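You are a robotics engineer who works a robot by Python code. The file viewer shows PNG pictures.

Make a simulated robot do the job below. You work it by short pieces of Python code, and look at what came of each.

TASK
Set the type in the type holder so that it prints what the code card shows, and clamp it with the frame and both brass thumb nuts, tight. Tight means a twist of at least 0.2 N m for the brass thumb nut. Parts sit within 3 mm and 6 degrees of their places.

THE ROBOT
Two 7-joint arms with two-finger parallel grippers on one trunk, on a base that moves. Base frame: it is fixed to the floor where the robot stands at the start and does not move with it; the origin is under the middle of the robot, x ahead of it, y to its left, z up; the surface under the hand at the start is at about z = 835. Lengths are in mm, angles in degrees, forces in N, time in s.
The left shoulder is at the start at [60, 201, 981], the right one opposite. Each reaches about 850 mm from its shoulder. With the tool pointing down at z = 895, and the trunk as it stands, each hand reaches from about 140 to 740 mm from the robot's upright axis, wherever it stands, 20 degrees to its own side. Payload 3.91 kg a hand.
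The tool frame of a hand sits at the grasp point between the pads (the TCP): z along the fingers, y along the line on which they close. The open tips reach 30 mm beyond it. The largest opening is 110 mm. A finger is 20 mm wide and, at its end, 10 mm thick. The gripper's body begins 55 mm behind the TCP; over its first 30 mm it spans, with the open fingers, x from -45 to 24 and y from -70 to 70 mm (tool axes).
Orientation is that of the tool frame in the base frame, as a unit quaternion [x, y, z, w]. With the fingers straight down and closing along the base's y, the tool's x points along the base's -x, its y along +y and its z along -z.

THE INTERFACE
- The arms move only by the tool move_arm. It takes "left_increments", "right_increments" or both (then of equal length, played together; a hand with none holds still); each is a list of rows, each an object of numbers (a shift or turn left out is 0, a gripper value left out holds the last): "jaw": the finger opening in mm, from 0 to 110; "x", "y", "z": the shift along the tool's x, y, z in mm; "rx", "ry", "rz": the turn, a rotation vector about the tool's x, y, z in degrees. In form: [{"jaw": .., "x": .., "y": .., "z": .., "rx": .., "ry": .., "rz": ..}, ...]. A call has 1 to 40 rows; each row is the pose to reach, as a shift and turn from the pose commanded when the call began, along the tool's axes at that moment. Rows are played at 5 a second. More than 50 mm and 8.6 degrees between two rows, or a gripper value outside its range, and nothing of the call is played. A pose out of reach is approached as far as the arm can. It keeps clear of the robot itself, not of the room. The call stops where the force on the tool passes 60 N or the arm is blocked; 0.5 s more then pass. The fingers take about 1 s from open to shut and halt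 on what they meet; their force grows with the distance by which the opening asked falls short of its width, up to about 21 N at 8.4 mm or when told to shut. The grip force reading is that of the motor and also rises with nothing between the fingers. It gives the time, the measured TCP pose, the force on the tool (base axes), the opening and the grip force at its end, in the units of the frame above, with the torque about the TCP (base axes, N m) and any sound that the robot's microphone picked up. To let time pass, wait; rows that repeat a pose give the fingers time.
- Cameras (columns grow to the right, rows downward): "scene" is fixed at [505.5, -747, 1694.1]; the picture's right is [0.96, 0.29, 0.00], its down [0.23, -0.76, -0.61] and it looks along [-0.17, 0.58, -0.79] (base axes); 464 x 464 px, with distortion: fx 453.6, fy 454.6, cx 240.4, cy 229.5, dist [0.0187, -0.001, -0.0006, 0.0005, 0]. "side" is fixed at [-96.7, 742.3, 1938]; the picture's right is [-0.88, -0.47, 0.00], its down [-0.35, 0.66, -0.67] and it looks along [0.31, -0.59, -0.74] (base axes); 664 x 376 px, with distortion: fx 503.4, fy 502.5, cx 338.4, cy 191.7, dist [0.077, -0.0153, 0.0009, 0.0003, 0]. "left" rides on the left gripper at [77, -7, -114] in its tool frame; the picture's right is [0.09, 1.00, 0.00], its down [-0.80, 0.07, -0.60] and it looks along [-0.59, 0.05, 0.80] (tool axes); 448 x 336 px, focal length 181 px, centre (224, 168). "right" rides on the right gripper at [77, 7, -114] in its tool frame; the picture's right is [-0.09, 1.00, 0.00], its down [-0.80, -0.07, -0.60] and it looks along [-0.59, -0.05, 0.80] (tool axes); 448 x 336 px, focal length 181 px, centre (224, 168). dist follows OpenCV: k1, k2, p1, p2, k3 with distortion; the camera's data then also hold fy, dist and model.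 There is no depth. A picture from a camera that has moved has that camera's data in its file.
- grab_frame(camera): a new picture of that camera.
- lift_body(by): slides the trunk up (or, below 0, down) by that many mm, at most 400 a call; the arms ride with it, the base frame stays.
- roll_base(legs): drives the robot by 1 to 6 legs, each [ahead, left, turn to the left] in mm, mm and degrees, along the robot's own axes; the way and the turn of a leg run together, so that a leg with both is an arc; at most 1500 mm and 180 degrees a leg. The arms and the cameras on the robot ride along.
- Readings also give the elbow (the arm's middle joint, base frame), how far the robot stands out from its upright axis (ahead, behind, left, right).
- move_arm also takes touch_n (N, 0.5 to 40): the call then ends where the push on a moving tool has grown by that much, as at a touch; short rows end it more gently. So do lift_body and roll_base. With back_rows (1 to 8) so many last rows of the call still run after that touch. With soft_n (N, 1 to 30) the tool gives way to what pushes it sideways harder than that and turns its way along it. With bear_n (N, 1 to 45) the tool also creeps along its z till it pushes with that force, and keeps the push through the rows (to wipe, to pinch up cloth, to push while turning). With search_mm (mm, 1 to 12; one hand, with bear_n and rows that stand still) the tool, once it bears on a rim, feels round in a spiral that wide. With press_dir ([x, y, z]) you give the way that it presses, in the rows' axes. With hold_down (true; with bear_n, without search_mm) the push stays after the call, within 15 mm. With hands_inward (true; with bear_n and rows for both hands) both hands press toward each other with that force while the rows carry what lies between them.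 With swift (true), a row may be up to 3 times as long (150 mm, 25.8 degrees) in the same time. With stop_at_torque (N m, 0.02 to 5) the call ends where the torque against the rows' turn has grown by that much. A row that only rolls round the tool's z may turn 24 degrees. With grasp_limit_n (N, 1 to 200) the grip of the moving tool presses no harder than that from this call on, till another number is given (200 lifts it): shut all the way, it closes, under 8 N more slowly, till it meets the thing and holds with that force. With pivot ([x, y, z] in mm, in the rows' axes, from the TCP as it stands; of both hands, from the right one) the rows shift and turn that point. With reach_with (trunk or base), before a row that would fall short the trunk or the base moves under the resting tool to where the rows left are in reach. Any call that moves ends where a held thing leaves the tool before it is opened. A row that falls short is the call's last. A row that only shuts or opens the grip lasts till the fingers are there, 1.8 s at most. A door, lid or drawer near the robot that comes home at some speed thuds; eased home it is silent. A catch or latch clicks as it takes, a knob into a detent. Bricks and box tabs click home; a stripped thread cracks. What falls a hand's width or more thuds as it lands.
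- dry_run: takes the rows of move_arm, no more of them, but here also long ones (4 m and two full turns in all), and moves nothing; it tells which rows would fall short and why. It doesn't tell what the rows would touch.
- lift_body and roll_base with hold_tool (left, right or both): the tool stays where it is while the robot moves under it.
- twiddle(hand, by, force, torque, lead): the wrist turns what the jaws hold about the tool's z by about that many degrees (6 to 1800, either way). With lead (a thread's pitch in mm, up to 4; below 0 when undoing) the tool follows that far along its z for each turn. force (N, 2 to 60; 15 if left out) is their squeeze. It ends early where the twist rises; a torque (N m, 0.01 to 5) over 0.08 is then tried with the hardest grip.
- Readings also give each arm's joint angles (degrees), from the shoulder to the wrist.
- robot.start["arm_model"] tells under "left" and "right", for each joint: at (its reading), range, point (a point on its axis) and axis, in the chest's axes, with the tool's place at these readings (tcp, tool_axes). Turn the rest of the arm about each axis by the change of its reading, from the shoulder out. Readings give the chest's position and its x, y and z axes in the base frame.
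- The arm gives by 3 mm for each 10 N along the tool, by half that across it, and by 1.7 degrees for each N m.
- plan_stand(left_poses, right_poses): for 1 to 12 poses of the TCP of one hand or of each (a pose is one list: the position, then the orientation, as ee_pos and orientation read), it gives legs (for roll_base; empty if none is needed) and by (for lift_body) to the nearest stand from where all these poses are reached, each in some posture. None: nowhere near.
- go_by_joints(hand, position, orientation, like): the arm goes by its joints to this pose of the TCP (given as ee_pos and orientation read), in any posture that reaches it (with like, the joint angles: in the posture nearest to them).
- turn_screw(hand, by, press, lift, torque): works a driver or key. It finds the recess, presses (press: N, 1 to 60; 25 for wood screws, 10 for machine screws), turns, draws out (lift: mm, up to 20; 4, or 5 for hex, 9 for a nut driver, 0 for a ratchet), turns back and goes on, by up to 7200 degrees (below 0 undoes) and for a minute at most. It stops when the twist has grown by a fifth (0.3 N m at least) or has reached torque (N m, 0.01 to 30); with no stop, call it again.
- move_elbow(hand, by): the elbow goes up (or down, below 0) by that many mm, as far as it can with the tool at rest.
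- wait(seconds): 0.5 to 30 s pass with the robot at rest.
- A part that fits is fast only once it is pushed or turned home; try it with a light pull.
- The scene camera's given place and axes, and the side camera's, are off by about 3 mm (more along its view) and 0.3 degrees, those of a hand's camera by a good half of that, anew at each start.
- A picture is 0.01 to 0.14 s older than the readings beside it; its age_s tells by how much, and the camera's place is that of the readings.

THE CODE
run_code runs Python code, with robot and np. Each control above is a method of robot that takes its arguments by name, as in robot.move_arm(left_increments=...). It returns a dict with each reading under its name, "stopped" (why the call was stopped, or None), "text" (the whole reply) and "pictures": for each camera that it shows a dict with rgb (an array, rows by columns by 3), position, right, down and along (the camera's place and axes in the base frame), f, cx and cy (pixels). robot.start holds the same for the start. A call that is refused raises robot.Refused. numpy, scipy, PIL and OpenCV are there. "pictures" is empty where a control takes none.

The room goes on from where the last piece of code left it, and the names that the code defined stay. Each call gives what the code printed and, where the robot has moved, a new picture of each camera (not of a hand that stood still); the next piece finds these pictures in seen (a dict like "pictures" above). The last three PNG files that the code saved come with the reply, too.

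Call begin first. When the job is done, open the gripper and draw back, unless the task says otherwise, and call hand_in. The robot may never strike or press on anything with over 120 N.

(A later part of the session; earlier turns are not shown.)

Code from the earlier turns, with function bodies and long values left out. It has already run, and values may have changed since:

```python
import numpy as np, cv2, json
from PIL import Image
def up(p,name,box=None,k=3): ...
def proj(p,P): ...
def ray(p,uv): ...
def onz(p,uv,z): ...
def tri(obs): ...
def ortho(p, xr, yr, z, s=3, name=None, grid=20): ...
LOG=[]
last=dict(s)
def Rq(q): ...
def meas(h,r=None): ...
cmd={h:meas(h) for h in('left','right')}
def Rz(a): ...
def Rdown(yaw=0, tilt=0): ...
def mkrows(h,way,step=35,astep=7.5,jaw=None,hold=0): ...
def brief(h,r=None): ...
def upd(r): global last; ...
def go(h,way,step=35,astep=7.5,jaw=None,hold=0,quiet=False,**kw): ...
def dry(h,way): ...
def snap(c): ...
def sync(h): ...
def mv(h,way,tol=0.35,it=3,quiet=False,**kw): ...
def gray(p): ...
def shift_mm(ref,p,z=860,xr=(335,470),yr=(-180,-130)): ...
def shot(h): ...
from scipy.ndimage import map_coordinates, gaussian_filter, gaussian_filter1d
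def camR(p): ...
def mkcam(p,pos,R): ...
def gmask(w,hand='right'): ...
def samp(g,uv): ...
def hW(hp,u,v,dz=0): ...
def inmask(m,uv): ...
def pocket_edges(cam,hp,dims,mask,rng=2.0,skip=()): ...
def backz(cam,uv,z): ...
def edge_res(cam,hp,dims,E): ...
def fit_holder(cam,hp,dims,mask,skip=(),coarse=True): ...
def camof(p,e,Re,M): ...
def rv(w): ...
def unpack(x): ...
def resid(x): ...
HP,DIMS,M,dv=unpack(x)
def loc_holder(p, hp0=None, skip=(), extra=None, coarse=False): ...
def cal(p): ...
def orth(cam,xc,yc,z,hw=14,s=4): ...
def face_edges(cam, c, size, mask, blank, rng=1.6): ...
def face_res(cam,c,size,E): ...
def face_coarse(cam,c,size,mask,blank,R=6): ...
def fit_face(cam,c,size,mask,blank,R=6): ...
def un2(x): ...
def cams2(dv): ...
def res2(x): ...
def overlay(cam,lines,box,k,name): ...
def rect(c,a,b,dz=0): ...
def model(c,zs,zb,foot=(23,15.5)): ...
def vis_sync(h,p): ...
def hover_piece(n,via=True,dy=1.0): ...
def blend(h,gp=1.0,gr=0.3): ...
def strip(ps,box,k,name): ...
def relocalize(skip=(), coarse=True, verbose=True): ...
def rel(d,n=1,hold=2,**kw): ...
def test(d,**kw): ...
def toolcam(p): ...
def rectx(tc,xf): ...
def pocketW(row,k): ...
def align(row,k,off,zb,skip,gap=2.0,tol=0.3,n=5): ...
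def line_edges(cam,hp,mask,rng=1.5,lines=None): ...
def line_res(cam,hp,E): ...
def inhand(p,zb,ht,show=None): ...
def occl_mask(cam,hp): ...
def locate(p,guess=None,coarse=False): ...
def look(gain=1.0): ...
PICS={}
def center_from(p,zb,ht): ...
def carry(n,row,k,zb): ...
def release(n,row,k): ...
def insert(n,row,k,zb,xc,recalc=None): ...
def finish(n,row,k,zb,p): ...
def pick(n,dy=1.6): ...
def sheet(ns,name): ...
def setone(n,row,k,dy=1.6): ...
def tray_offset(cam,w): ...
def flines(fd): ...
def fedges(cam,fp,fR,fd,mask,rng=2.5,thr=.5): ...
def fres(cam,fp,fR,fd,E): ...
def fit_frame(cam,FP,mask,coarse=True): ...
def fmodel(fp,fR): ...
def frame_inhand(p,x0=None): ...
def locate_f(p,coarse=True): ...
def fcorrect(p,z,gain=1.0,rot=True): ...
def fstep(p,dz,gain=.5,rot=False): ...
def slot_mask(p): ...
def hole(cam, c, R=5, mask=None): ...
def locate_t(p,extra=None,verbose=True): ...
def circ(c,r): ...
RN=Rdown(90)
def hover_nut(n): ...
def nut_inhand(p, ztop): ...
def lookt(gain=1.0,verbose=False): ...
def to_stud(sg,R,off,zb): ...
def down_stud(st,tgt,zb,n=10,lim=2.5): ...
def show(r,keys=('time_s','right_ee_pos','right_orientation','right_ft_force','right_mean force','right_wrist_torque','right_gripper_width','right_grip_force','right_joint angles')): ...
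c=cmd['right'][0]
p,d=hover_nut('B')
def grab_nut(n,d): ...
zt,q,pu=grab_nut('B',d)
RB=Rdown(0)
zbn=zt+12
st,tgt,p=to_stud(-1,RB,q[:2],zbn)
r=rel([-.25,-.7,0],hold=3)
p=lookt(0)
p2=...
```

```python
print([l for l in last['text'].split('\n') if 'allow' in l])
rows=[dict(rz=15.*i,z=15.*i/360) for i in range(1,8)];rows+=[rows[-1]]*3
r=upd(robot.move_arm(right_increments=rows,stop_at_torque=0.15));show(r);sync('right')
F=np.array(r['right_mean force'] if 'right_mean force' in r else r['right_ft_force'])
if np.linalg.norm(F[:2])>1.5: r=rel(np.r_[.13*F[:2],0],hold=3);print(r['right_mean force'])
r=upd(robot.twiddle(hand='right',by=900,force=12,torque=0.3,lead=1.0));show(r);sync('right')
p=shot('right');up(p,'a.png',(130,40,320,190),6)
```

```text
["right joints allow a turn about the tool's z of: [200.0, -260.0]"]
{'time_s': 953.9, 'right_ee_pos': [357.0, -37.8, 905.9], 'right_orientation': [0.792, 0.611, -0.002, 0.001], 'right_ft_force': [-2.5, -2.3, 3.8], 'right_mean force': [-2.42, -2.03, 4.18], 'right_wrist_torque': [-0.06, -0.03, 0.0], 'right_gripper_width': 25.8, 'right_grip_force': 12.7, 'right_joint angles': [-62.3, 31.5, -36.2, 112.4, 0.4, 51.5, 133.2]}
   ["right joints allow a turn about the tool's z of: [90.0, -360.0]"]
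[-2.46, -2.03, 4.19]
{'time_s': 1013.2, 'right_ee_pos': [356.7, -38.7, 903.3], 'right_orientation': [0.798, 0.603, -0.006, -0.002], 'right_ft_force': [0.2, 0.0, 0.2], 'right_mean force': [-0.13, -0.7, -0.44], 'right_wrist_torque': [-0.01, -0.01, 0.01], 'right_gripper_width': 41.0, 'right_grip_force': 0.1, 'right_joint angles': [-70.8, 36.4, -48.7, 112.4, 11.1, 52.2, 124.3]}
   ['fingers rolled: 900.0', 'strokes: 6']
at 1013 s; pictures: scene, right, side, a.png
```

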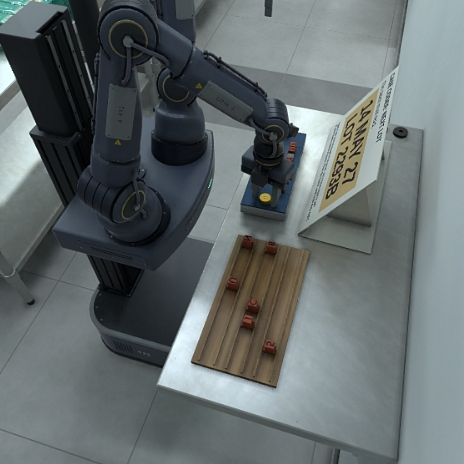

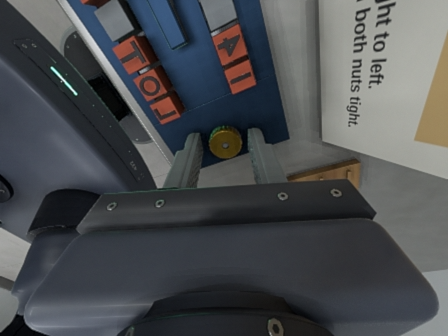

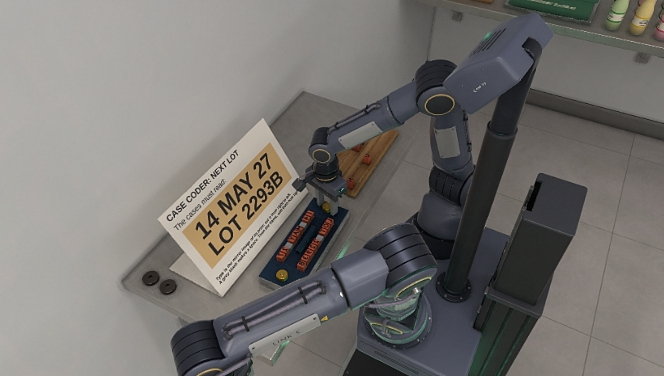

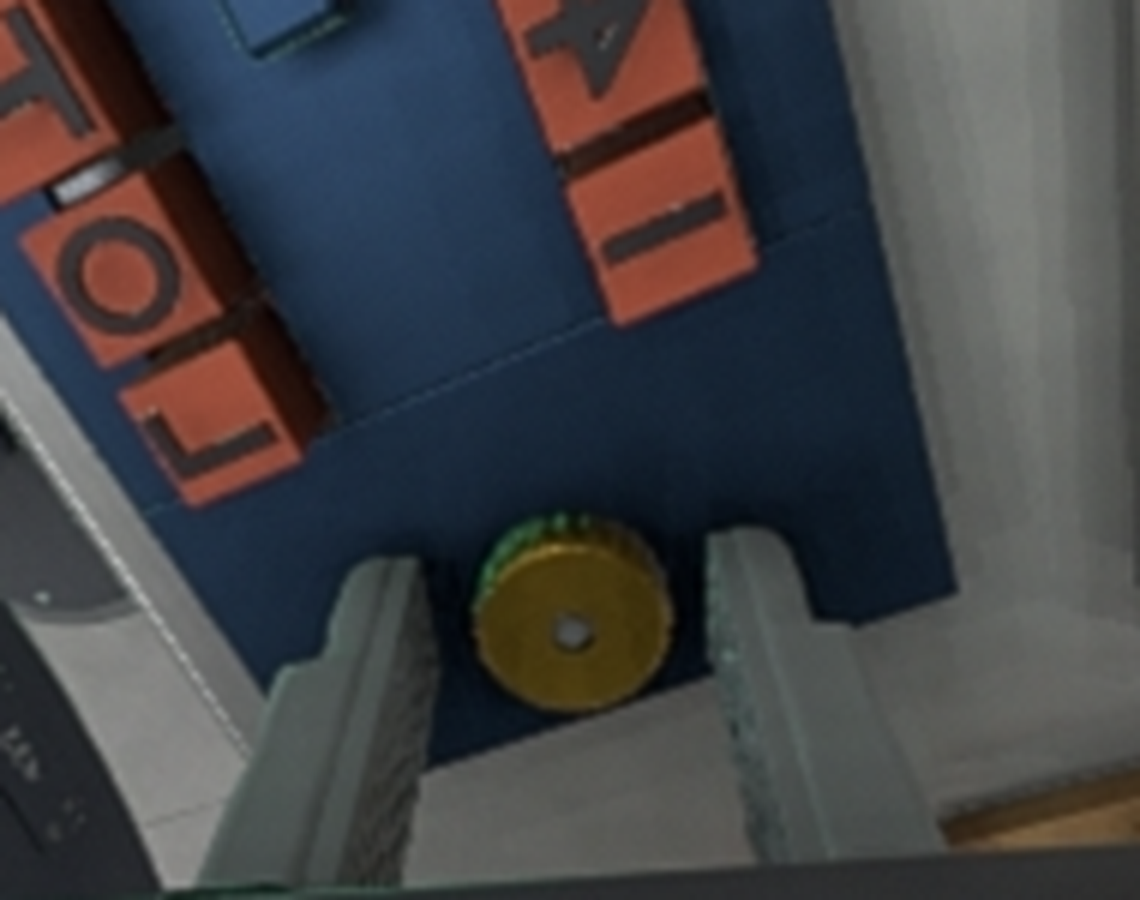

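```python
r=upd(robot.twiddle(hand='right',by=1080,force=12,torque=0.3,lead=1.0));show(r);sync('right')
p=shot('right');up(p,'a.png',(130,40,320,190),6)
```

```text
{'time_s': 1059.0, 'right_ee_pos': [356.7, -40.0, 903.8], 'right_orientation': [0.685, 0.728, -0.007, -0.004], 'right_ft_force': [0.0, 0.2, -0.2], 'right_mean force': [-0.4, 0.44, -0.32], 'right_wrist_torque': [0.01, 0.0, -0.01], 'right_gripper_width': 40.8, 'right_grip_force': 0.1, 'right_joint angles': [-68.7, 35.3, -45.8, 112.1, 8.7, 52.3, 107.2]}
   ['fingers rolled: 495.0', 'strokes: 5', 'stopped: it turns too hard, or the strokes slip, at about 0.25 N m']
at 1059 s; pictures: scene, right, side, a.png
```

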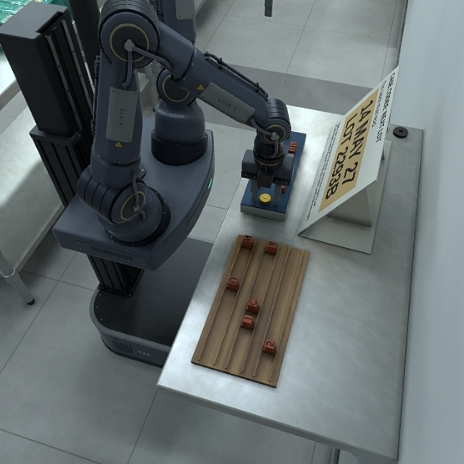

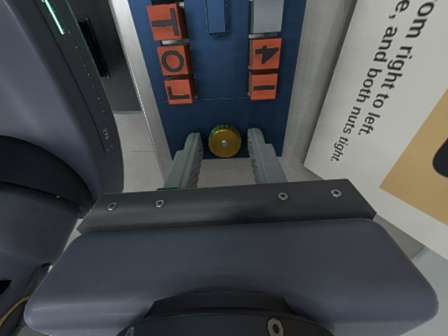

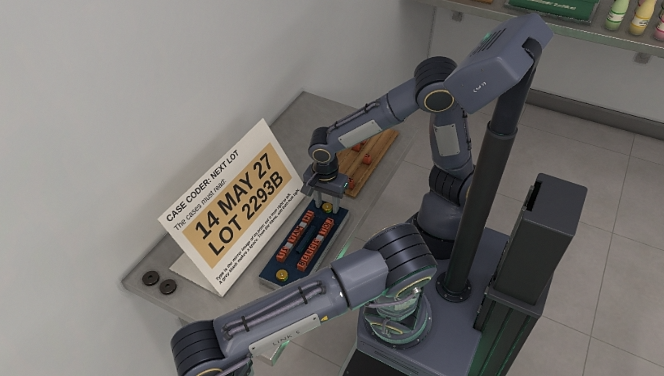

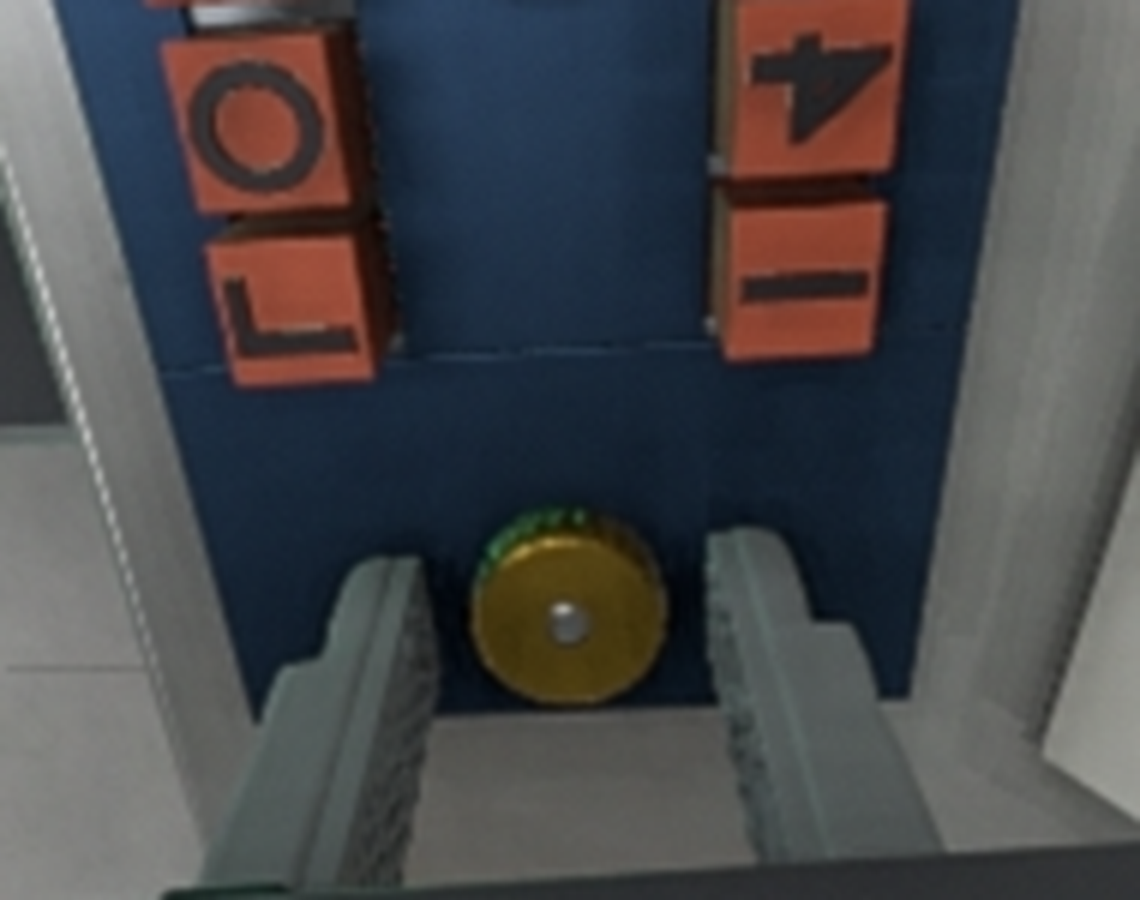

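```python
def seat_on_nut(sg,R):
    st=hW(HP,0.,sg*122.,16)
    go('right',[([st[0],st[1],915],R)],jaw=42,hold=2,quiet=True);blend('right',.8,.7)
    go('right',[([st[0],st[1],906],R)],step=4,hold=2,quiet=True,touch_n=4);p=lookt(.9,True)
    for it in range(3):
        t=np.array([st[0],st[1],900.4+.5*(it%2)])
        r=go('right',[(t,R)],step=2,hold=2,quiet=True,touch_n=4);p=lookt(.6);e=p['true']-t;print('  err',e)
        if np.linalg.norm(e)<.7: break
    return p
def tq(n=4):
    a=[upd(robot.wait(seconds=.5)) for i in range(n)]
    return np.mean([r['right_wrist_torque'] for r in a],0),np.mean([r['right_mean force'] for r in a],0)
def tighten(goal=.33,n=14):
    t0,_=tq()
    go('right',[(cmd['right'][0],None)],jaw=0,hold=4,grasp_limit_n=200)
    t,F=tq();print('free',t0,'gripped',t,F);tot=0;prev=0
    for i in range(n):
        a=1.0 if prev>.1 else 2.0
        r=upd(robot.move_arm(right_increments=[dict(rz=a)]*3));tot+=a
        t,F=tq(3);yaw=np.degrees(np.arctan2(*(-meas('right')[1][[1,0],0])));prev=t[2]-t0[2]
        print(tot,'yaw',round(yaw,1),'T',t,F,r['stopped'],[l for l in r['text'].split('\n') if 'sound' in l or 'heard' in l])
        if prev>goal: break
    sync('right');return prev
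c=cmd['right'][0];go('right',[([c[0],c[1],915],None)],step=5,hold=1,quiet=True)
p=seat_on_nut(-1,Rdown(-90))
tighten()
```

```text
hp [353.78  83.15 864.31   1.47] score 0.98 4805 true [354.86 -36.33 904.13]
  err [ 0.46 -0.3   0.73]
  err [ 0.5  -0.25  0.38]
right t 1068.2 pos [356.7 -38.8 900.9] err [ 0.1 -0.5 -0.2] [-0.32 -0.    0.16] F [-1.4, 2.9, 2.5] T [-0.02, -0.02, 0.0] w 25.7 g 20.8 stop None
free [-0.01 -0.02  0.  ] gripped [ 0.03 -0.05  0.04] [-1.46  2.38  1.94]
2.0 yaw -91.6 T [ 0.05 -0.04  0.16] [-0.18  1.61  1.45] None []
3.0 yaw -92.4 T [ 0.   -0.11  0.19] [-0.37  1.54  1.04] None []
4.0 yaw -93.6 T [ 0.06 -0.07  0.15] [-0.44  1.76  0.25] None []
5.0 yaw -94.5 T [ 0.03 -0.07  0.15] [-0.34  1.57  1.51] None []
6.0 yaw -95.5 T [0.05 0.02 0.16] [-0.43  1.61  1.41] None []
7.0 yaw -96.5 T [-0.02 -0.04  0.18] [-0.13  1.57  1.54] None []
8.0 yaw -97.5 T [-0.03 -0.06  0.16] [-0.37  1.25  1.31] None []
9.0 yaw -98.3 T [-0.03 -0.1   0.2 ] [-0.11  1.23  1.6 ] None []
10.0 yaw -99.7 T [-0.01 -0.02  0.12] [ 0.75 -2.1   1.56] None []
11.0 yaw -100.4 T [-0.06  0.03  0.16] [-2.42 -0.69  1.82] None []
12.0 yaw -101.8 T [-0.04  0.14  0.14] [-1.55 -2.21  1.8 ] None []
13.0 yaw -102.7 T [-0.03  0.05  0.16] [-2.56 -0.4   1.67] None []
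14.0 yaw -103.8 T [0.04 0.04 0.12] [-0.46  1.07  1.5 ] None []
15.0 yaw -104.6 T [ 0.01 -0.06  0.12] [-0.34  1.    1.49] None []
at 1101 s; pictures: scene, right, side
```

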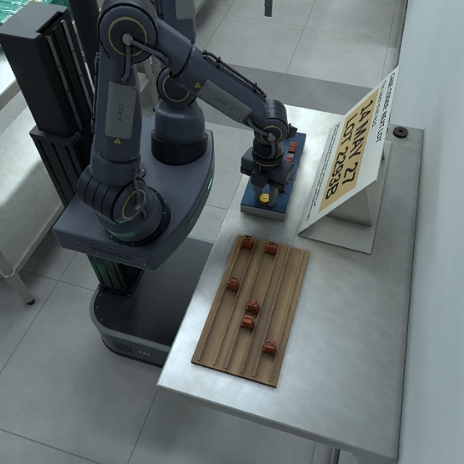

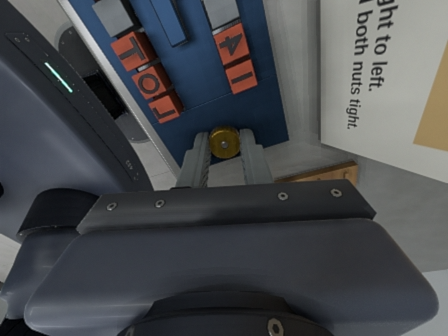

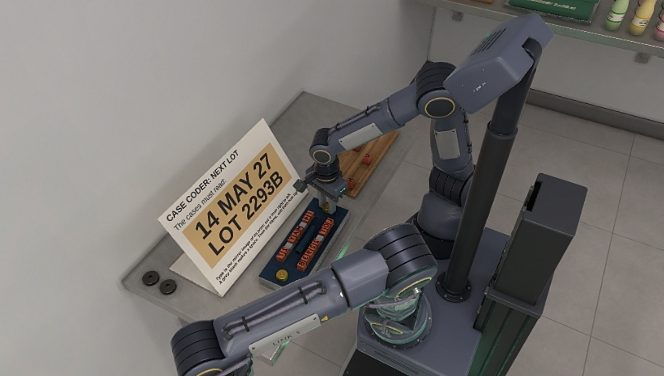

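```python
def avgshot(n=6):
    ps=[shot('right') for i in range(n)];q=dict(ps[0]);q['rgb']=np.mean([p['rgb'].astype(float) for p in ps],0).round().astype(np.uint8);return q
def nutview(ps,name,k=14):
    W=Image.new('RGB',(44*k*len(ps),44*k))
    for j,p in enumerate(ps):
        a=p['rgb'][121:165,203:247].astype(float);a=np.clip(a*1.8,0,255).astype(np.uint8)
        W.paste(Image.fromarray(a).resize((44*k,44*k),Image.LANCZOS),(44*k*j,0))
    W.save(name)
def yawnow(): return np.degrees(np.arctan2(*(-meas('right')[1][[1,0],0])))
pa=avgshot()
rows=[dict(rz=2.*i) for i in range(1,16)]
r=upd(robot.move_arm(right_increments=rows,stop_at_torque=0.2));show(r);print(yawnow(),r['stopped'])
for i in range(3): print(tq(2))
pb=avgshot();nutview([pa,pb],'a.png')
```

```text
{'time_s': 1105.8, 'right_ee_pos': [355.1, -37.7, 899.7], 'right_orientation': [0.918, 0.396, -0.002, 0.001], 'right_ft_force': [-0.4, 1.4, 1.2], 'right_mean force': None, 'right_wrist_torque': [0.11, 0.03, -0.14], 'right_gripper_width': 25.7, 'right_grip_force': 21.0, 'right_joint angles': [-76.7, 41.3, -57.8, 113.0, 19.8, 52.9, 143.9]}
   ["right joints allow a turn about the tool's z of: [60.0, -360.0]", 'stopped in row 15 (right hand): the torque grew by the amount asked; the commanded pose is now the measured one']
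-133.33194970322327 stopped in row 15 (right hand): the torque grew by the amount asked; the commanded pose is now the measured one
(array([ 0.  , -0.06, -0.08]), array([0.03, 2.04, 1.39]))
(array([ 0.04, -0.01, -0.06]), array([-0.32,  1.91,  1.52]))
(array([ 0.04,  0.03, -0.04]), array([0.08, 2.04, 1.59]))
at 1109 s; pictures: scene, right, side, a.png
```

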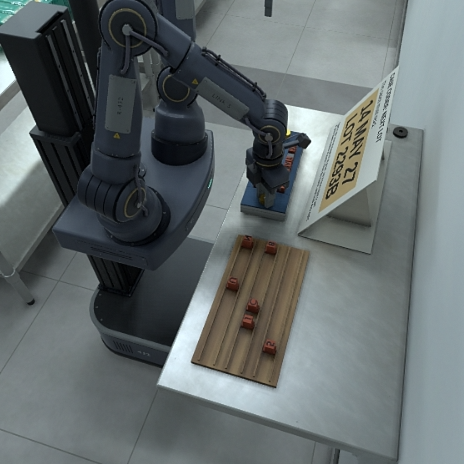

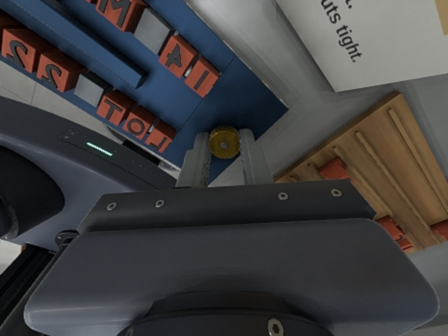

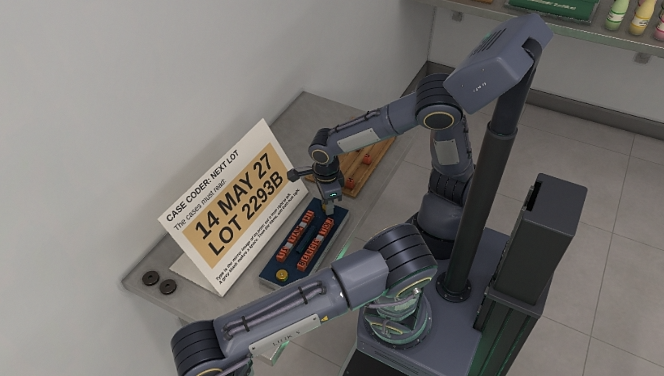

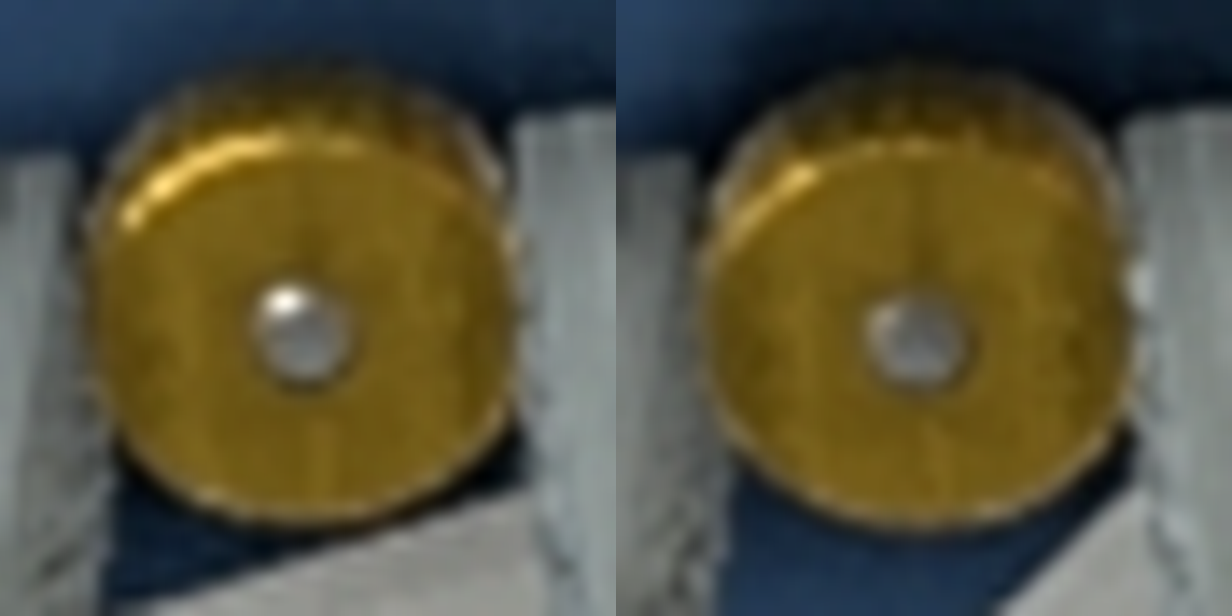

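```python
def regrip(back=0):
    sync('right')
    upd(robot.move_arm(right_increments=[dict(jaw=36.)]*3))
    if back:
        n=int(np.ceil(abs(back)/20));upd(robot.move_arm(right_increments=[dict(rz=-back*i/n) for i in range(1,n+1)]+[dict(rz=-back)]))
    t0,_=tq(2)
    r=upd(robot.move_arm(right_increments=[dict(jaw=0.)]*4,grasp_limit_n=200));t,F=tq(3);sync('right')
    return t0,t,F
def probe(th,step=1.0,n=20):
    y0=yawnow();r=upd(robot.move_arm(right_increments=[dict(rz=step*i) for i in range(1,n+1)],stop_at_torque=th))
    print('  limit',th,'turned',round((y0-yawnow()+180)%360-180,1),'T',r['right_wrist_torque'],'F',r['right_ft_force'],'z',r['right_ee_pos'][2],r['stopped'],[l for l in r['text'].split('\n') if 'sound' in l or 'heard' in l]);sync('right');return r
print(regrip(90));probe(.22)
for th in(.26,.30,.34):
    print(regrip());probe(th)
```

```text
(array([ 0.01, -0.03,  0.01]), array([ 0.  , -0.02,  0.03]), array([ 0.28,  0.32, -0.01]))
  limit 0.22 turned 0.6 T [0.08, 0.0, -0.09] F [-0.4, 1.2, 1.9] z 900.3 stopped in row 3 (right hand): the torque grew by the amount asked; the commanded pose is now the measured one []
(array([-0.  ,  0.01,  0.01]), array([0.  , 0.03, 0.01]), array([-0.32, -0.42,  0.  ]))
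  limit 0.26 turned 0.5 T [-0.02, -0.06, -0.07] F [-0.4, 0.0, -0.4] z 900.8 stopped in row 3 (right hand): the torque grew by the amount asked; the commanded pose is now the measured one []
(array([-0.01, -0.01, -0.03]), array([ 0.01, -0.03,  0.02]), array([-0.41, -0.52,  0.05]))
  limit 0.3 turned 6.2 T [0.07, -0.03, -0.16] F [-0.6, 0.7, 0.2] z 901.0 stopped in row 8 (right hand): the torque grew by the amount asked; the commanded pose is now the measured one []
(array([-0.01,  0.  , -0.01]), array([ 0.07, -0.  ,  0.06]), array([-0.85, -0.37,  0.3 ]))
  limit 0.34 turned 1.6 T [0.02, 0.05, 0.01] F [-0.2, 0.2, 1.6] z 901.3 stopped in row 3 (right hand): the torque grew by the amount asked; the commanded pose is now the measured one []
at 1136 s; pictures: scene, right, side
```

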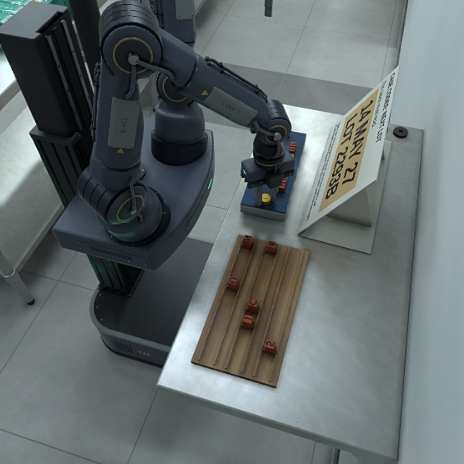

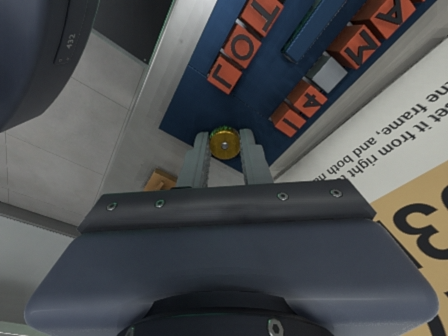

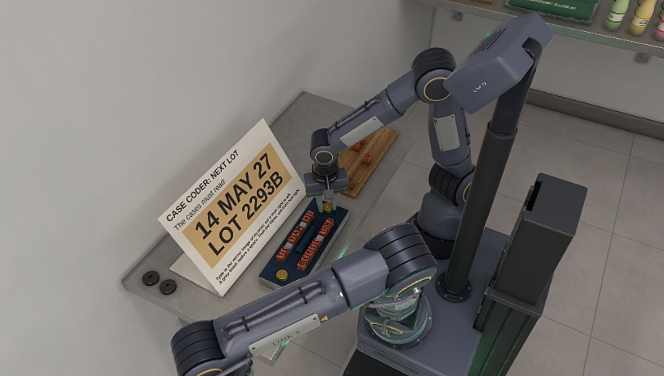

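```python
def final_turn():
    r=upd(robot.move_arm(right_increments=[dict(rz=1.5*i) for i in range(1,7)]));print('  end T',r['right_wrist_torque'],r['stopped'],[l for l in r['text'].split('\n') if 'sound' in l or 'heard' in l])
    upd(robot.move_arm(right_increments=[dict(jaw=42.)]*3));sync('right')
    c=cmd['right'][0];go('right',[([c[0],c[1],940],None)],step=8,hold=1,quiet=True)
final_turn()
go('right',[([352,100,945],Rdown(20)),([350,206,940],Rdown(60))],hold=2);blend('right',1,.8)
p=seat_on_nut(1,Rdown(60))
print(regrip());probe(.24)
print(regrip());probe(.30)
pa=avgshot();nutview([pa],'a.png')
```

```text
end T [0.04, 0.0, 0.19] None []
right t 1144.1 pos [351.7 205.8 940.2] err [ 1.7 -0.2  0.2] [ 0.1   0.06 -0.1 ] F [-0.3, -1.0, -0.3] T [0.0, -0.02, 0.0] w 42.3 g 0.1 stop None
  hp [351.98  83.84 864.47   1.53] score 0.97 6876 true [350.32 205.19 905.27]
  err [-0.09 -0.75 -0.62]
  err [-0.23 -0.07 -0.89]
  err [-0.18 -0.1  -0.42]
(array([-0.01,  0.01, -0.01]), array([ 0.  ,  0.03, -0.02]), array([-1.26,  0.91, -0.02]))
  limit 0.24 turned 5.2 T [0.05, -0.06, 0.01] F [-0.9, 0.9, 0.5] z 900.8 stopped in row 7 (right hand): the torque grew by the amount asked; the commanded pose is now the measured one []
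(array([-0.01,  0.01,  0.01]), array([ 0.03,  0.01, -0.01]), array([0.22, 0.1 , 0.36]))
  limit 0.3 turned 3.3 T [0.02, -0.02, 0.0] F [-0.1, 1.7, -1.0] z 901.8 stopped in row 5 (right hand): the torque grew by the amount asked; the commanded pose is now the measured one []
at 1163 s; pictures: scene, right, side, a.png
```

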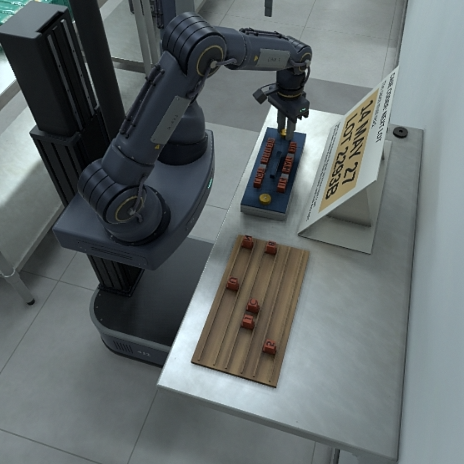

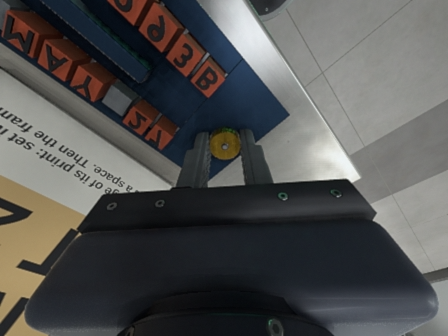

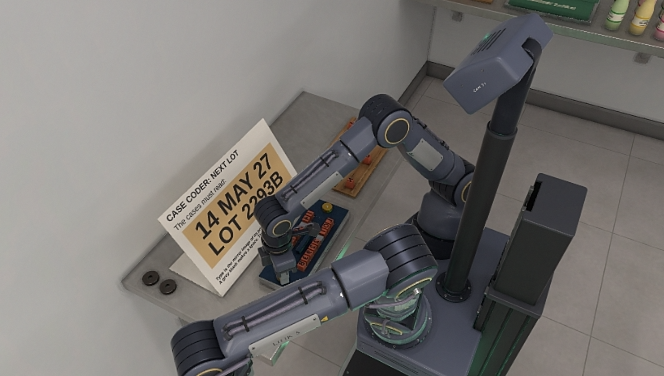

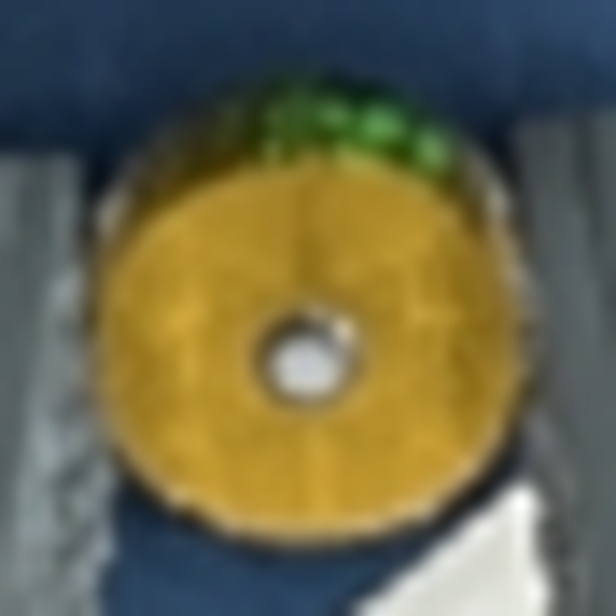

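```python
r=upd(robot.move_arm(right_increments=[dict(rz=2.*i) for i in range(1,16)]));show(r)
print(regrip());probe(.26)
print(regrip());probe(.32)
final_turn()
go('right',[([400,84,950],Rdown(0))],jaw=110,hold=2);blend('right',1,.8)
VE=avgshot();VE['ee']=meas('right');locate_t(VE)
I=ortho(cal(VE),(285,425),(-75,245),884.4,4.2,None,0);I.save('a.png');I.transpose(Image.FLIP_LEFT_RIGHT).save('b.png')
```

```text
{'time_s': 1166.7, 'right_ee_pos': [348.1, 205.3, 900.1], 'right_orientation': [-0.186, 0.983, 0.002, 0.001], 'right_ft_force': [-1.3, 0.6, -0.2], 'right_mean force': None, 'right_wrist_torque': [0.07, 0.06, 0.02], 'right_gripper_width': 25.4, 'right_grip_force': 20.8, 'right_joint angles': [-62.4, 56.5, -11.1, 76.4, -2.3, 63.9, 34.8]}
   ["right joints allow a turn about the tool's z of: [170.0, -240.0]"]
(array([-0.  , -0.01,  0.01]), array([-0.06, -0.05, -0.04]), array([-0.85,  2.37, -0.07]))
  limit 0.26 turned 4.8 T [0.0, 0.05, -0.06] F [-1.3, 0.9, 1.0] z 899.9 stopped in row 6 (right hand): the torque grew by the amount asked; the commanded pose is now the measured one []
(array([-0.01,  0.  ,  0.03]), array([-0.03, -0.02,  0.01]), array([ 0.38, -0.69,  0.39]))
  limit 0.32 turned 3.1 T [0.0, 0.03, -0.02] F [0.3, -0.2, 0.6] z 900.8 stopped in row 5 (right hand): the torque grew by the amount asked; the commanded pose is now the measured one []
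  end T [0.01, -0.06, 0.19] None []
right t 1186.4 pos [399.3  84.1 949.9] err [-0.7  0.1 -0.1] [0.23 0.11 0.46] F [0.4, -0.1, -0.2] T [0.03, 0.02, 0.0] w 110.1 g 0.2 stop None
  hp [352.99  84.39 864.05   1.57] score 0.99 14415 true [399.37  83.48 950.28]
at 1186 s; pictures: scene, right, side, a.png, b.png
```

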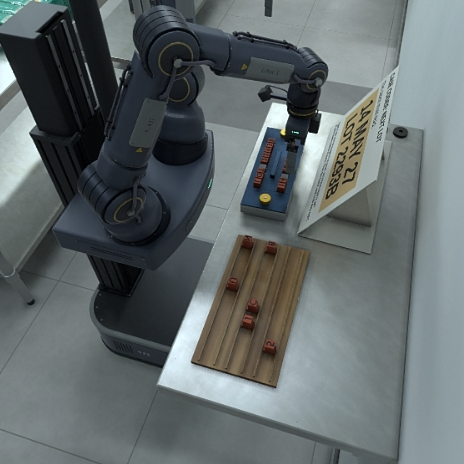

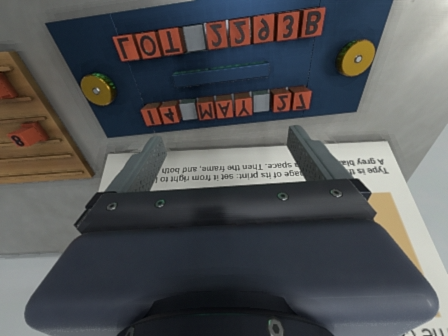

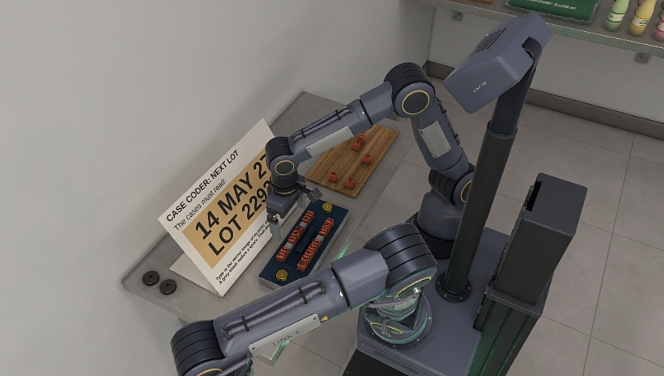

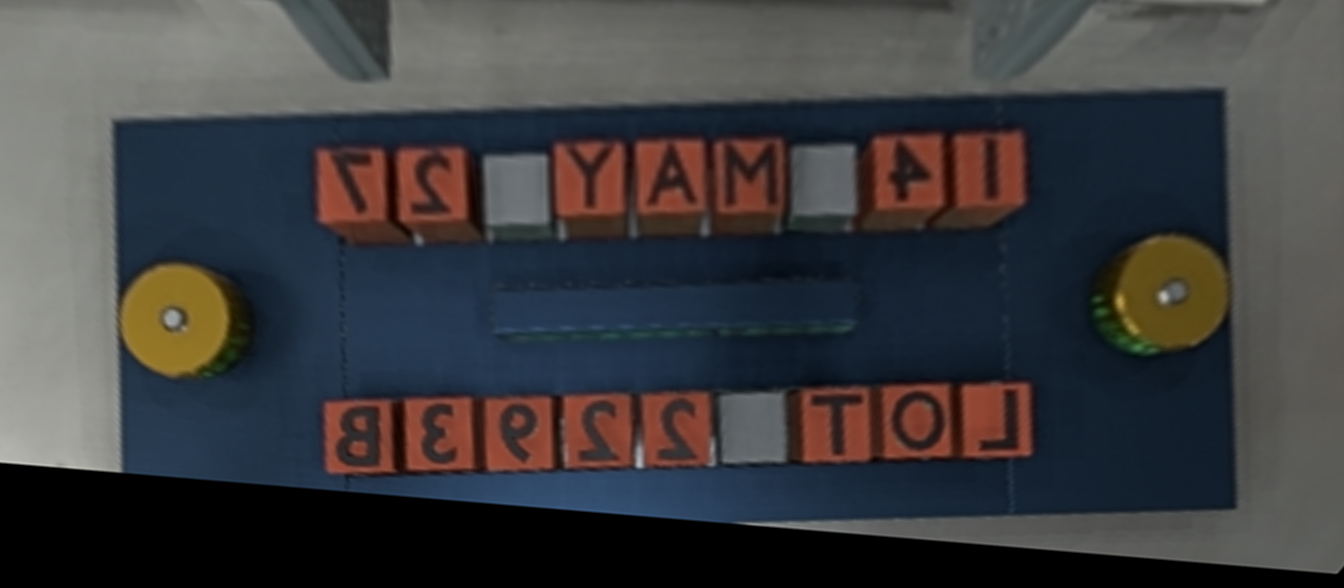

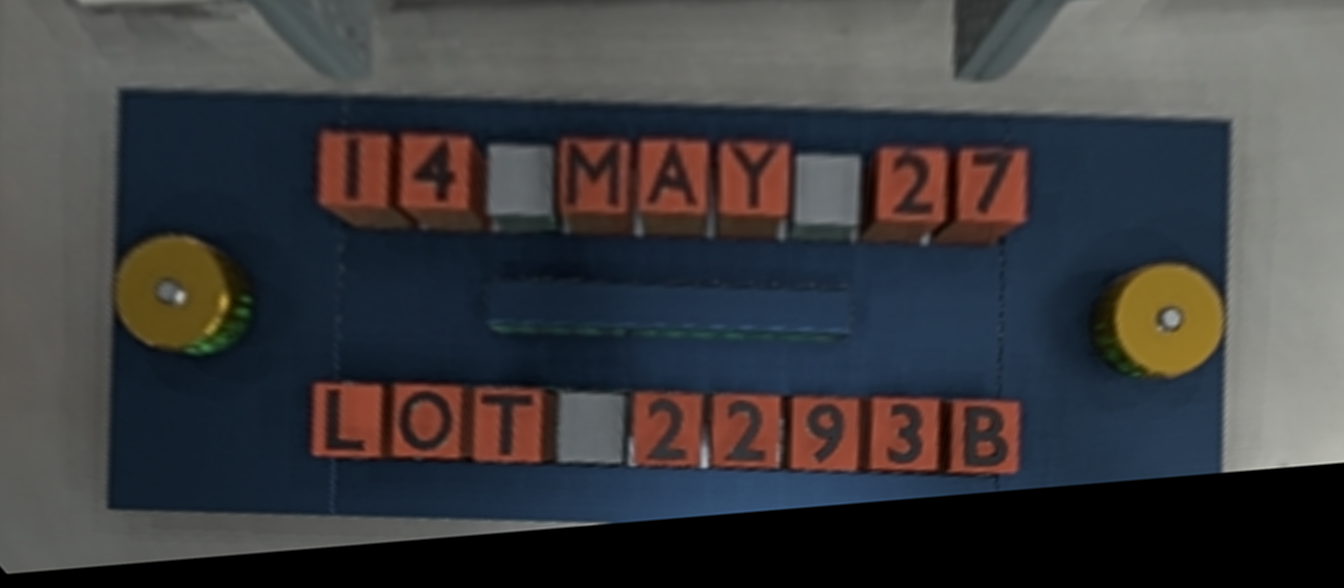

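```python
for sg,R in((1,Rdown(60)),(-1,Rdown(-30))):
    st=hW(HP,0.,sg*122.,16)
    go('right',[([st[0],st[1],945],R)],jaw=42,hold=2,quiet=True);blend('right',1,.8)
    seat_on_nut(sg,R)
    r=upd(robot.twiddle(hand='right',by=150,force=21,torque=0.35,lead=1.0));show(r,('right_ee_pos','right_gripper_width'));sync('right')
    c=cmd['right'][0];go('right',[([c[0],c[1],945],None)],step=8,hold=1,quiet=True);blend('right',1,1)
import collections,re
odd=collections.Counter(re.sub(r'[-\d.]+','#',l) for t in LOG if t for l in t.split('\n') if not l.startswith(('left','right','time','trunk','robot x','stands','chest')))
for k,v in odd.items(): print(v,k)
```

```text
hp [352.95  83.34 864.06   1.44] score 0.97 6738 true [350.45 206.58 905.67]
  err [0.14 0.89 0.65]
  err [0.09 0.89 0.21]
  err [-0.36 -0.77 -0.06]
{'right_ee_pos': [349.8, 207.9, 901.0], 'right_gripper_width': 41.4}
   ['fingers rolled: 150.0', 'strokes: 2']
  hp [353.48  83.4  863.71   1.52] score 0.96 7658 true [355.25 -38.68 905.32]
  err [ 0.06  0.34 -0.14]
{'right_ee_pos': [356.3, -36.8, 900.0], 'right_gripper_width': 40.9}
   ['fingers rolled: 150.0', 'strokes: 2']
3 stopped in row # (right hand): the force on the tool changed by as much as was asked; the commanded pose now lies on the row's line, as far along as the tool got
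1 stopped in row # (right hand): the held thing left the tool; the commanded pose is now the measured one
6 fingers rolled: #
6 strokes: #
1 stopped: the twist at the wrist rose to the torque asked for
1 stopped: it turns too hard, or the strokes slip, at about # N m
9 stopped in row # (right hand): the torque grew by the amount asked; the commanded pose is now the measured one
at 1220 s; pictures: scene, right, side
```

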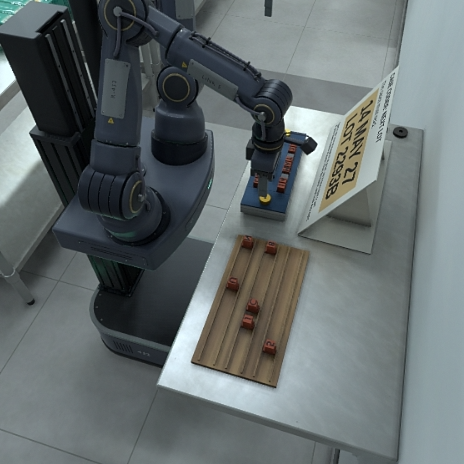

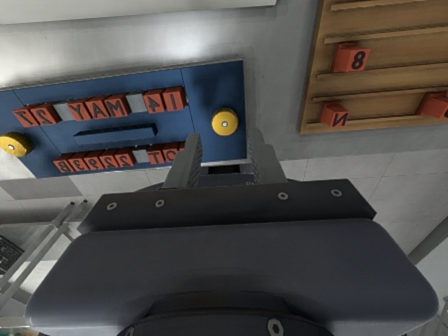

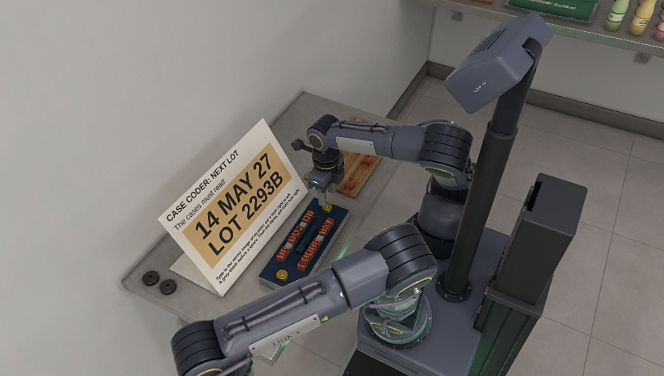

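```python
print(yawnow(),last['right_joint angles'],[l for l in last['text'].split('\n') if 'allow' in l])
j7=last['right_joint angles'][6];y=yawnow()
if j7>60:
    y=y-360 if y>0 else y
else:
    y=y+360 if y<0 else y
c=cmd['right'][0]
go('right',[(c,Rdown(y+(-30-y)*i/3)) for i in(1,2,3)],hold=1);print(last['right_joint angles'])
for sg,R in((-1,Rdown(-30)),(1,Rdown(60))):
    st=hW(HP,0.,sg*122.,16)
    go('right',[([st[0],st[1],945],R)],jaw=42,hold=2,quiet=True);blend('right',1,.8)
    seat_on_nut(sg,R);PICS['nut%d'%sg]=avgshot()
    for th in(.24,.30):
        print(regrip());probe(th)
    final_turn()
nutview([PICS['nut-1'],PICS['nut1']],'a.png')
```

```text
-179.65622944812853 [-89.6, 56.4, -83.6, 109.4, 38.4, 70.5, 172.6] ["right joints allow a turn about the tool's z of: [20.0, -360.0]"]
right t 1224.1 pos [356.  -38.8 945.1] err [-0.1 -0.9  0.4] [ 0.11 -0.03 -0.02] F [0.0, 0.1, 1.0] T [0.0, -0.02, 0.02] w 40.9 g 0.1 stop None
[-73.2, 30.6, -48.7, 109.5, 5.5, 58.6, 53.6]
  hp [353.38  83.87 863.55   1.49] score 0.96 7596 true [355.93 -37.94 907.29]
  err [-0.93 -0.02 -0.31]
  err [ 0.15  0.01 -0.06]
(array([ 0.  ,  0.01, -0.02]), array([-0.01,  0.03,  0.04]), array([ 0.42, -2.59,  0.14]))
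  limit 0.24 turned 19.4 T [-0.04, 0.01, 0.09] F [-2.0, -4.2, 0.1] z 899.6 None []
(array([ 0.01, -0.01,  0.  ]), array([ 0.03,  0.05, -0.03]), array([-1.9 , -2.55, -0.16]))
  limit 0.3 turned 7.1 T [0.03, -0.08, -0.12] F [-1.0, 1.3, 1.3] z 899.6 stopped in row 9 (right hand): the torque grew by the amount asked; the commanded pose is now the measured one []
  end T [-0.04, 0.05, 0.23] None []
  hp [352.89  83.2  864.88   1.44] score 0.97 6727 true [351.22 206.12 905.45]
  err [ 1.07 -0.51 -0.55]
  err [-0.56  0.53 -0.29]
  err [-0.39  0.22  0.44]
(array([-0.01,  0.  , -0.01]), array([-0.01, -0.  ,  0.01]), array([ 0.13, -0.64,  0.11]))
  limit 0.24 turned 19.4 T [0.01, 0.07, 0.15] F [-0.6, -0.2, 1.7] z 901.5 None []
(array([ 0.02,  0.01, -0.01]), array([0.03, 0.01, 0.  ]), array([-1.39,  2.24, -0.07]))
  limit 0.3 turned 2.9 T [0.1, 0.02, 0.01] F [-1.2, 1.2, 0.8] z 899.7 stopped in row 4 (right hand): the torque grew by the amount asked; the commanded pose is now the measured one []
  end T [0.0, -0.02, 0.22] None []
at 1282 s; pictures: scene, right, side, a.png
```

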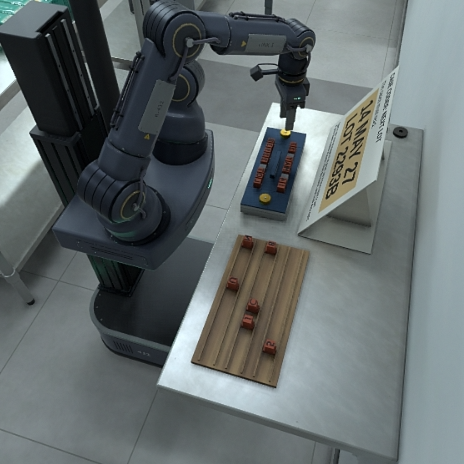

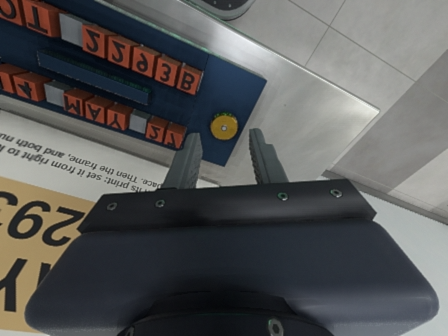

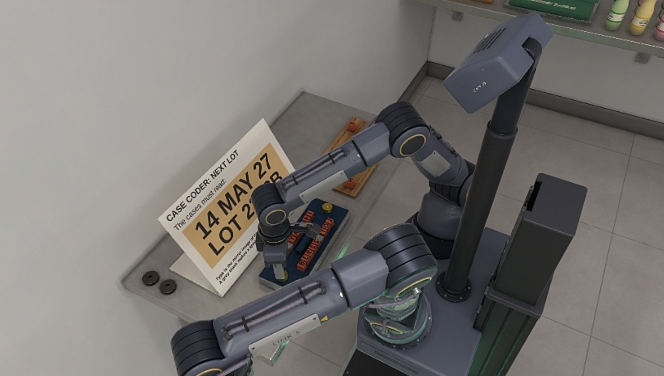

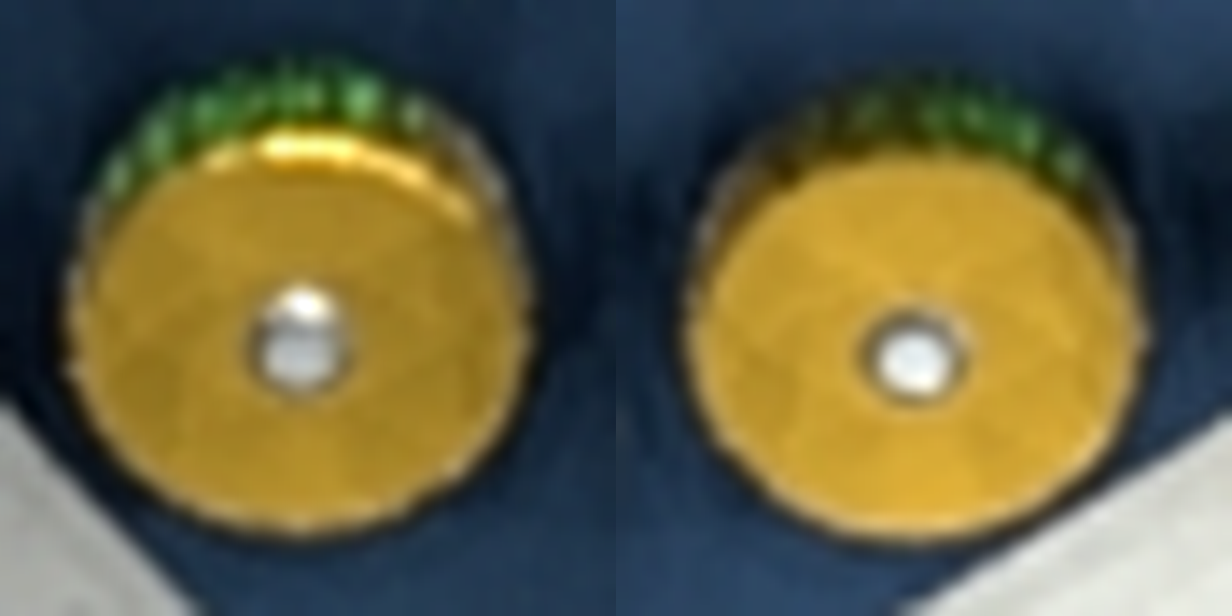

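```python
def knurl(p):
    # unwrap the nut's wall facing the camera, in tool angles
    tc=toolcam(p);rgb=p['rgb'].astype(np.float32);zt=p['ee'][0][2]*0+21.0
    chroma=rgb[...,0]-rgb[...,2]
    a=np.radians(np.arange(100,261,5.));t=np.arange(11,16,.1)
    def edge(c):
        P=np.stack([c[0]+np.outer(np.cos(a),t),c[1]+np.outer(np.sin(a),t),np.full((len(a),len(t)),zt)],-1)
        pr=samp(rgb[...,0],proj(tc,P));d=-gaussian_filter1d(pr,2,axis=1,order=1,mode='nearest');return t[np.argmax(d,1)]
    c=np.zeros(2)
    for it in range(3):
        rr=edge(c);A=np.stack([np.cos(a),np.sin(a)],1);c=c+np.linalg.lstsq(A,rr-13.4,rcond=None)[0]
    th=np.arange(-60,60.1,.5);z=np.arange(zt+2,zt+10.1,.5)
    P=np.stack([c[0]+13.4*np.cos(np.radians(th))[None]+0*z[:,None],c[1]+13.4*np.sin(np.radians(th))[None]+0*z[:,None],z[:,None]+0*th[None]],-1)
    I=samp(rgb[...,1],proj(tc,P)).mean(0);I=I-gaussian_filter1d(I,12);return c,th,I
def kshot():
    p=avgshot(8);p['ee']=meas('right');p['yaw']=yawnow();return p
def spec(p,N):
    c,th,I=knurl(p);return (I*np.hanning(len(I))*np.exp(-1j*np.radians(th)*N)).sum()/len(I)*4
seat_on_nut(1,Rdown(20))
KS=[]
for i in range(6):
    KS.append(kshot());upd(robot.move_arm(right_increments=[dict(rz=2.)]*2))
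sync('right')
amp={N:np.mean([abs(spec(p,N)) for p in KS]) for N in range(16,72,2)};print({k:round(v,1) for k,v in amp.items()})
NK=max(amp,key=amp.get)
for p in KS: z=spec(p,NK);print(round(p['yaw'],1),knurl(p)[0],round(abs(z),1),round(-np.degrees(np.angle(z))/NK,1))
W=Image.new('L',(241*5,60*len(KS)))
for j,p in enumerate(KS): W.paste(Image.fromarray(np.clip(128+6*knurl(p)[2],0,255).astype(np.uint8)[None].repeat(11,0)).resize((241*5,55)),(0,60*j))
W.save('a.png');nutview(KS[::3],'b.png')
```

```text
hp [352.15  83.42 863.83   1.41] score 0.96 9411 true [350.09 205.99 905.7 ]
  err [ 0.52  0.41 -0.82]
  err [0.37 1.03 0.12]
  err [ 0.52  0.68 -0.17]
{16: np.float64(2.4), 18: np.float64(6.1), 20: np.float64(7.0), 22: np.float64(4.3), 24: np.float64(3.5), 26: np.float64(4.4), 28: np.float64(3.3), 30: np.float64(1.7), 32: np.float64(1.3), 34: np.float64(1.0), 36: np.float64(0.9), 38: np.float64(1.0), 40: np.float64(1.1), 42: np.float64(1.1), 44: np.float64(1.0), 46: np.float64(0.8), 48: np.float64(0.7), 50: np.float64(0.6), 52: np.float64(0.5), 54: np.float64(0.5), 56: np.float64(0.4), 58: np.float64(0.3), 60: np.float64(0.2), 62: np.float64(0.2), 64: np.float64(0.1), 66: np.float64(0.1), 68: np.float64(0.1), 70: np.float64(0.1)}
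19.8 [-0.32 -0.07] 5.5 5.2
18.3 [0.14 0.35] 6.0 3.2
16.2 [-0.47 -0.41] 7.8 1.5
14.1 [-0.24 -0.12] 8.4 -1.1
12.2 [0.05 0.25] 6.3 -3.9
10.1 [-1.04 -0.52] 7.7 -6.9
at 1290 s; pictures: scene, right, side, a.png, b.png
```

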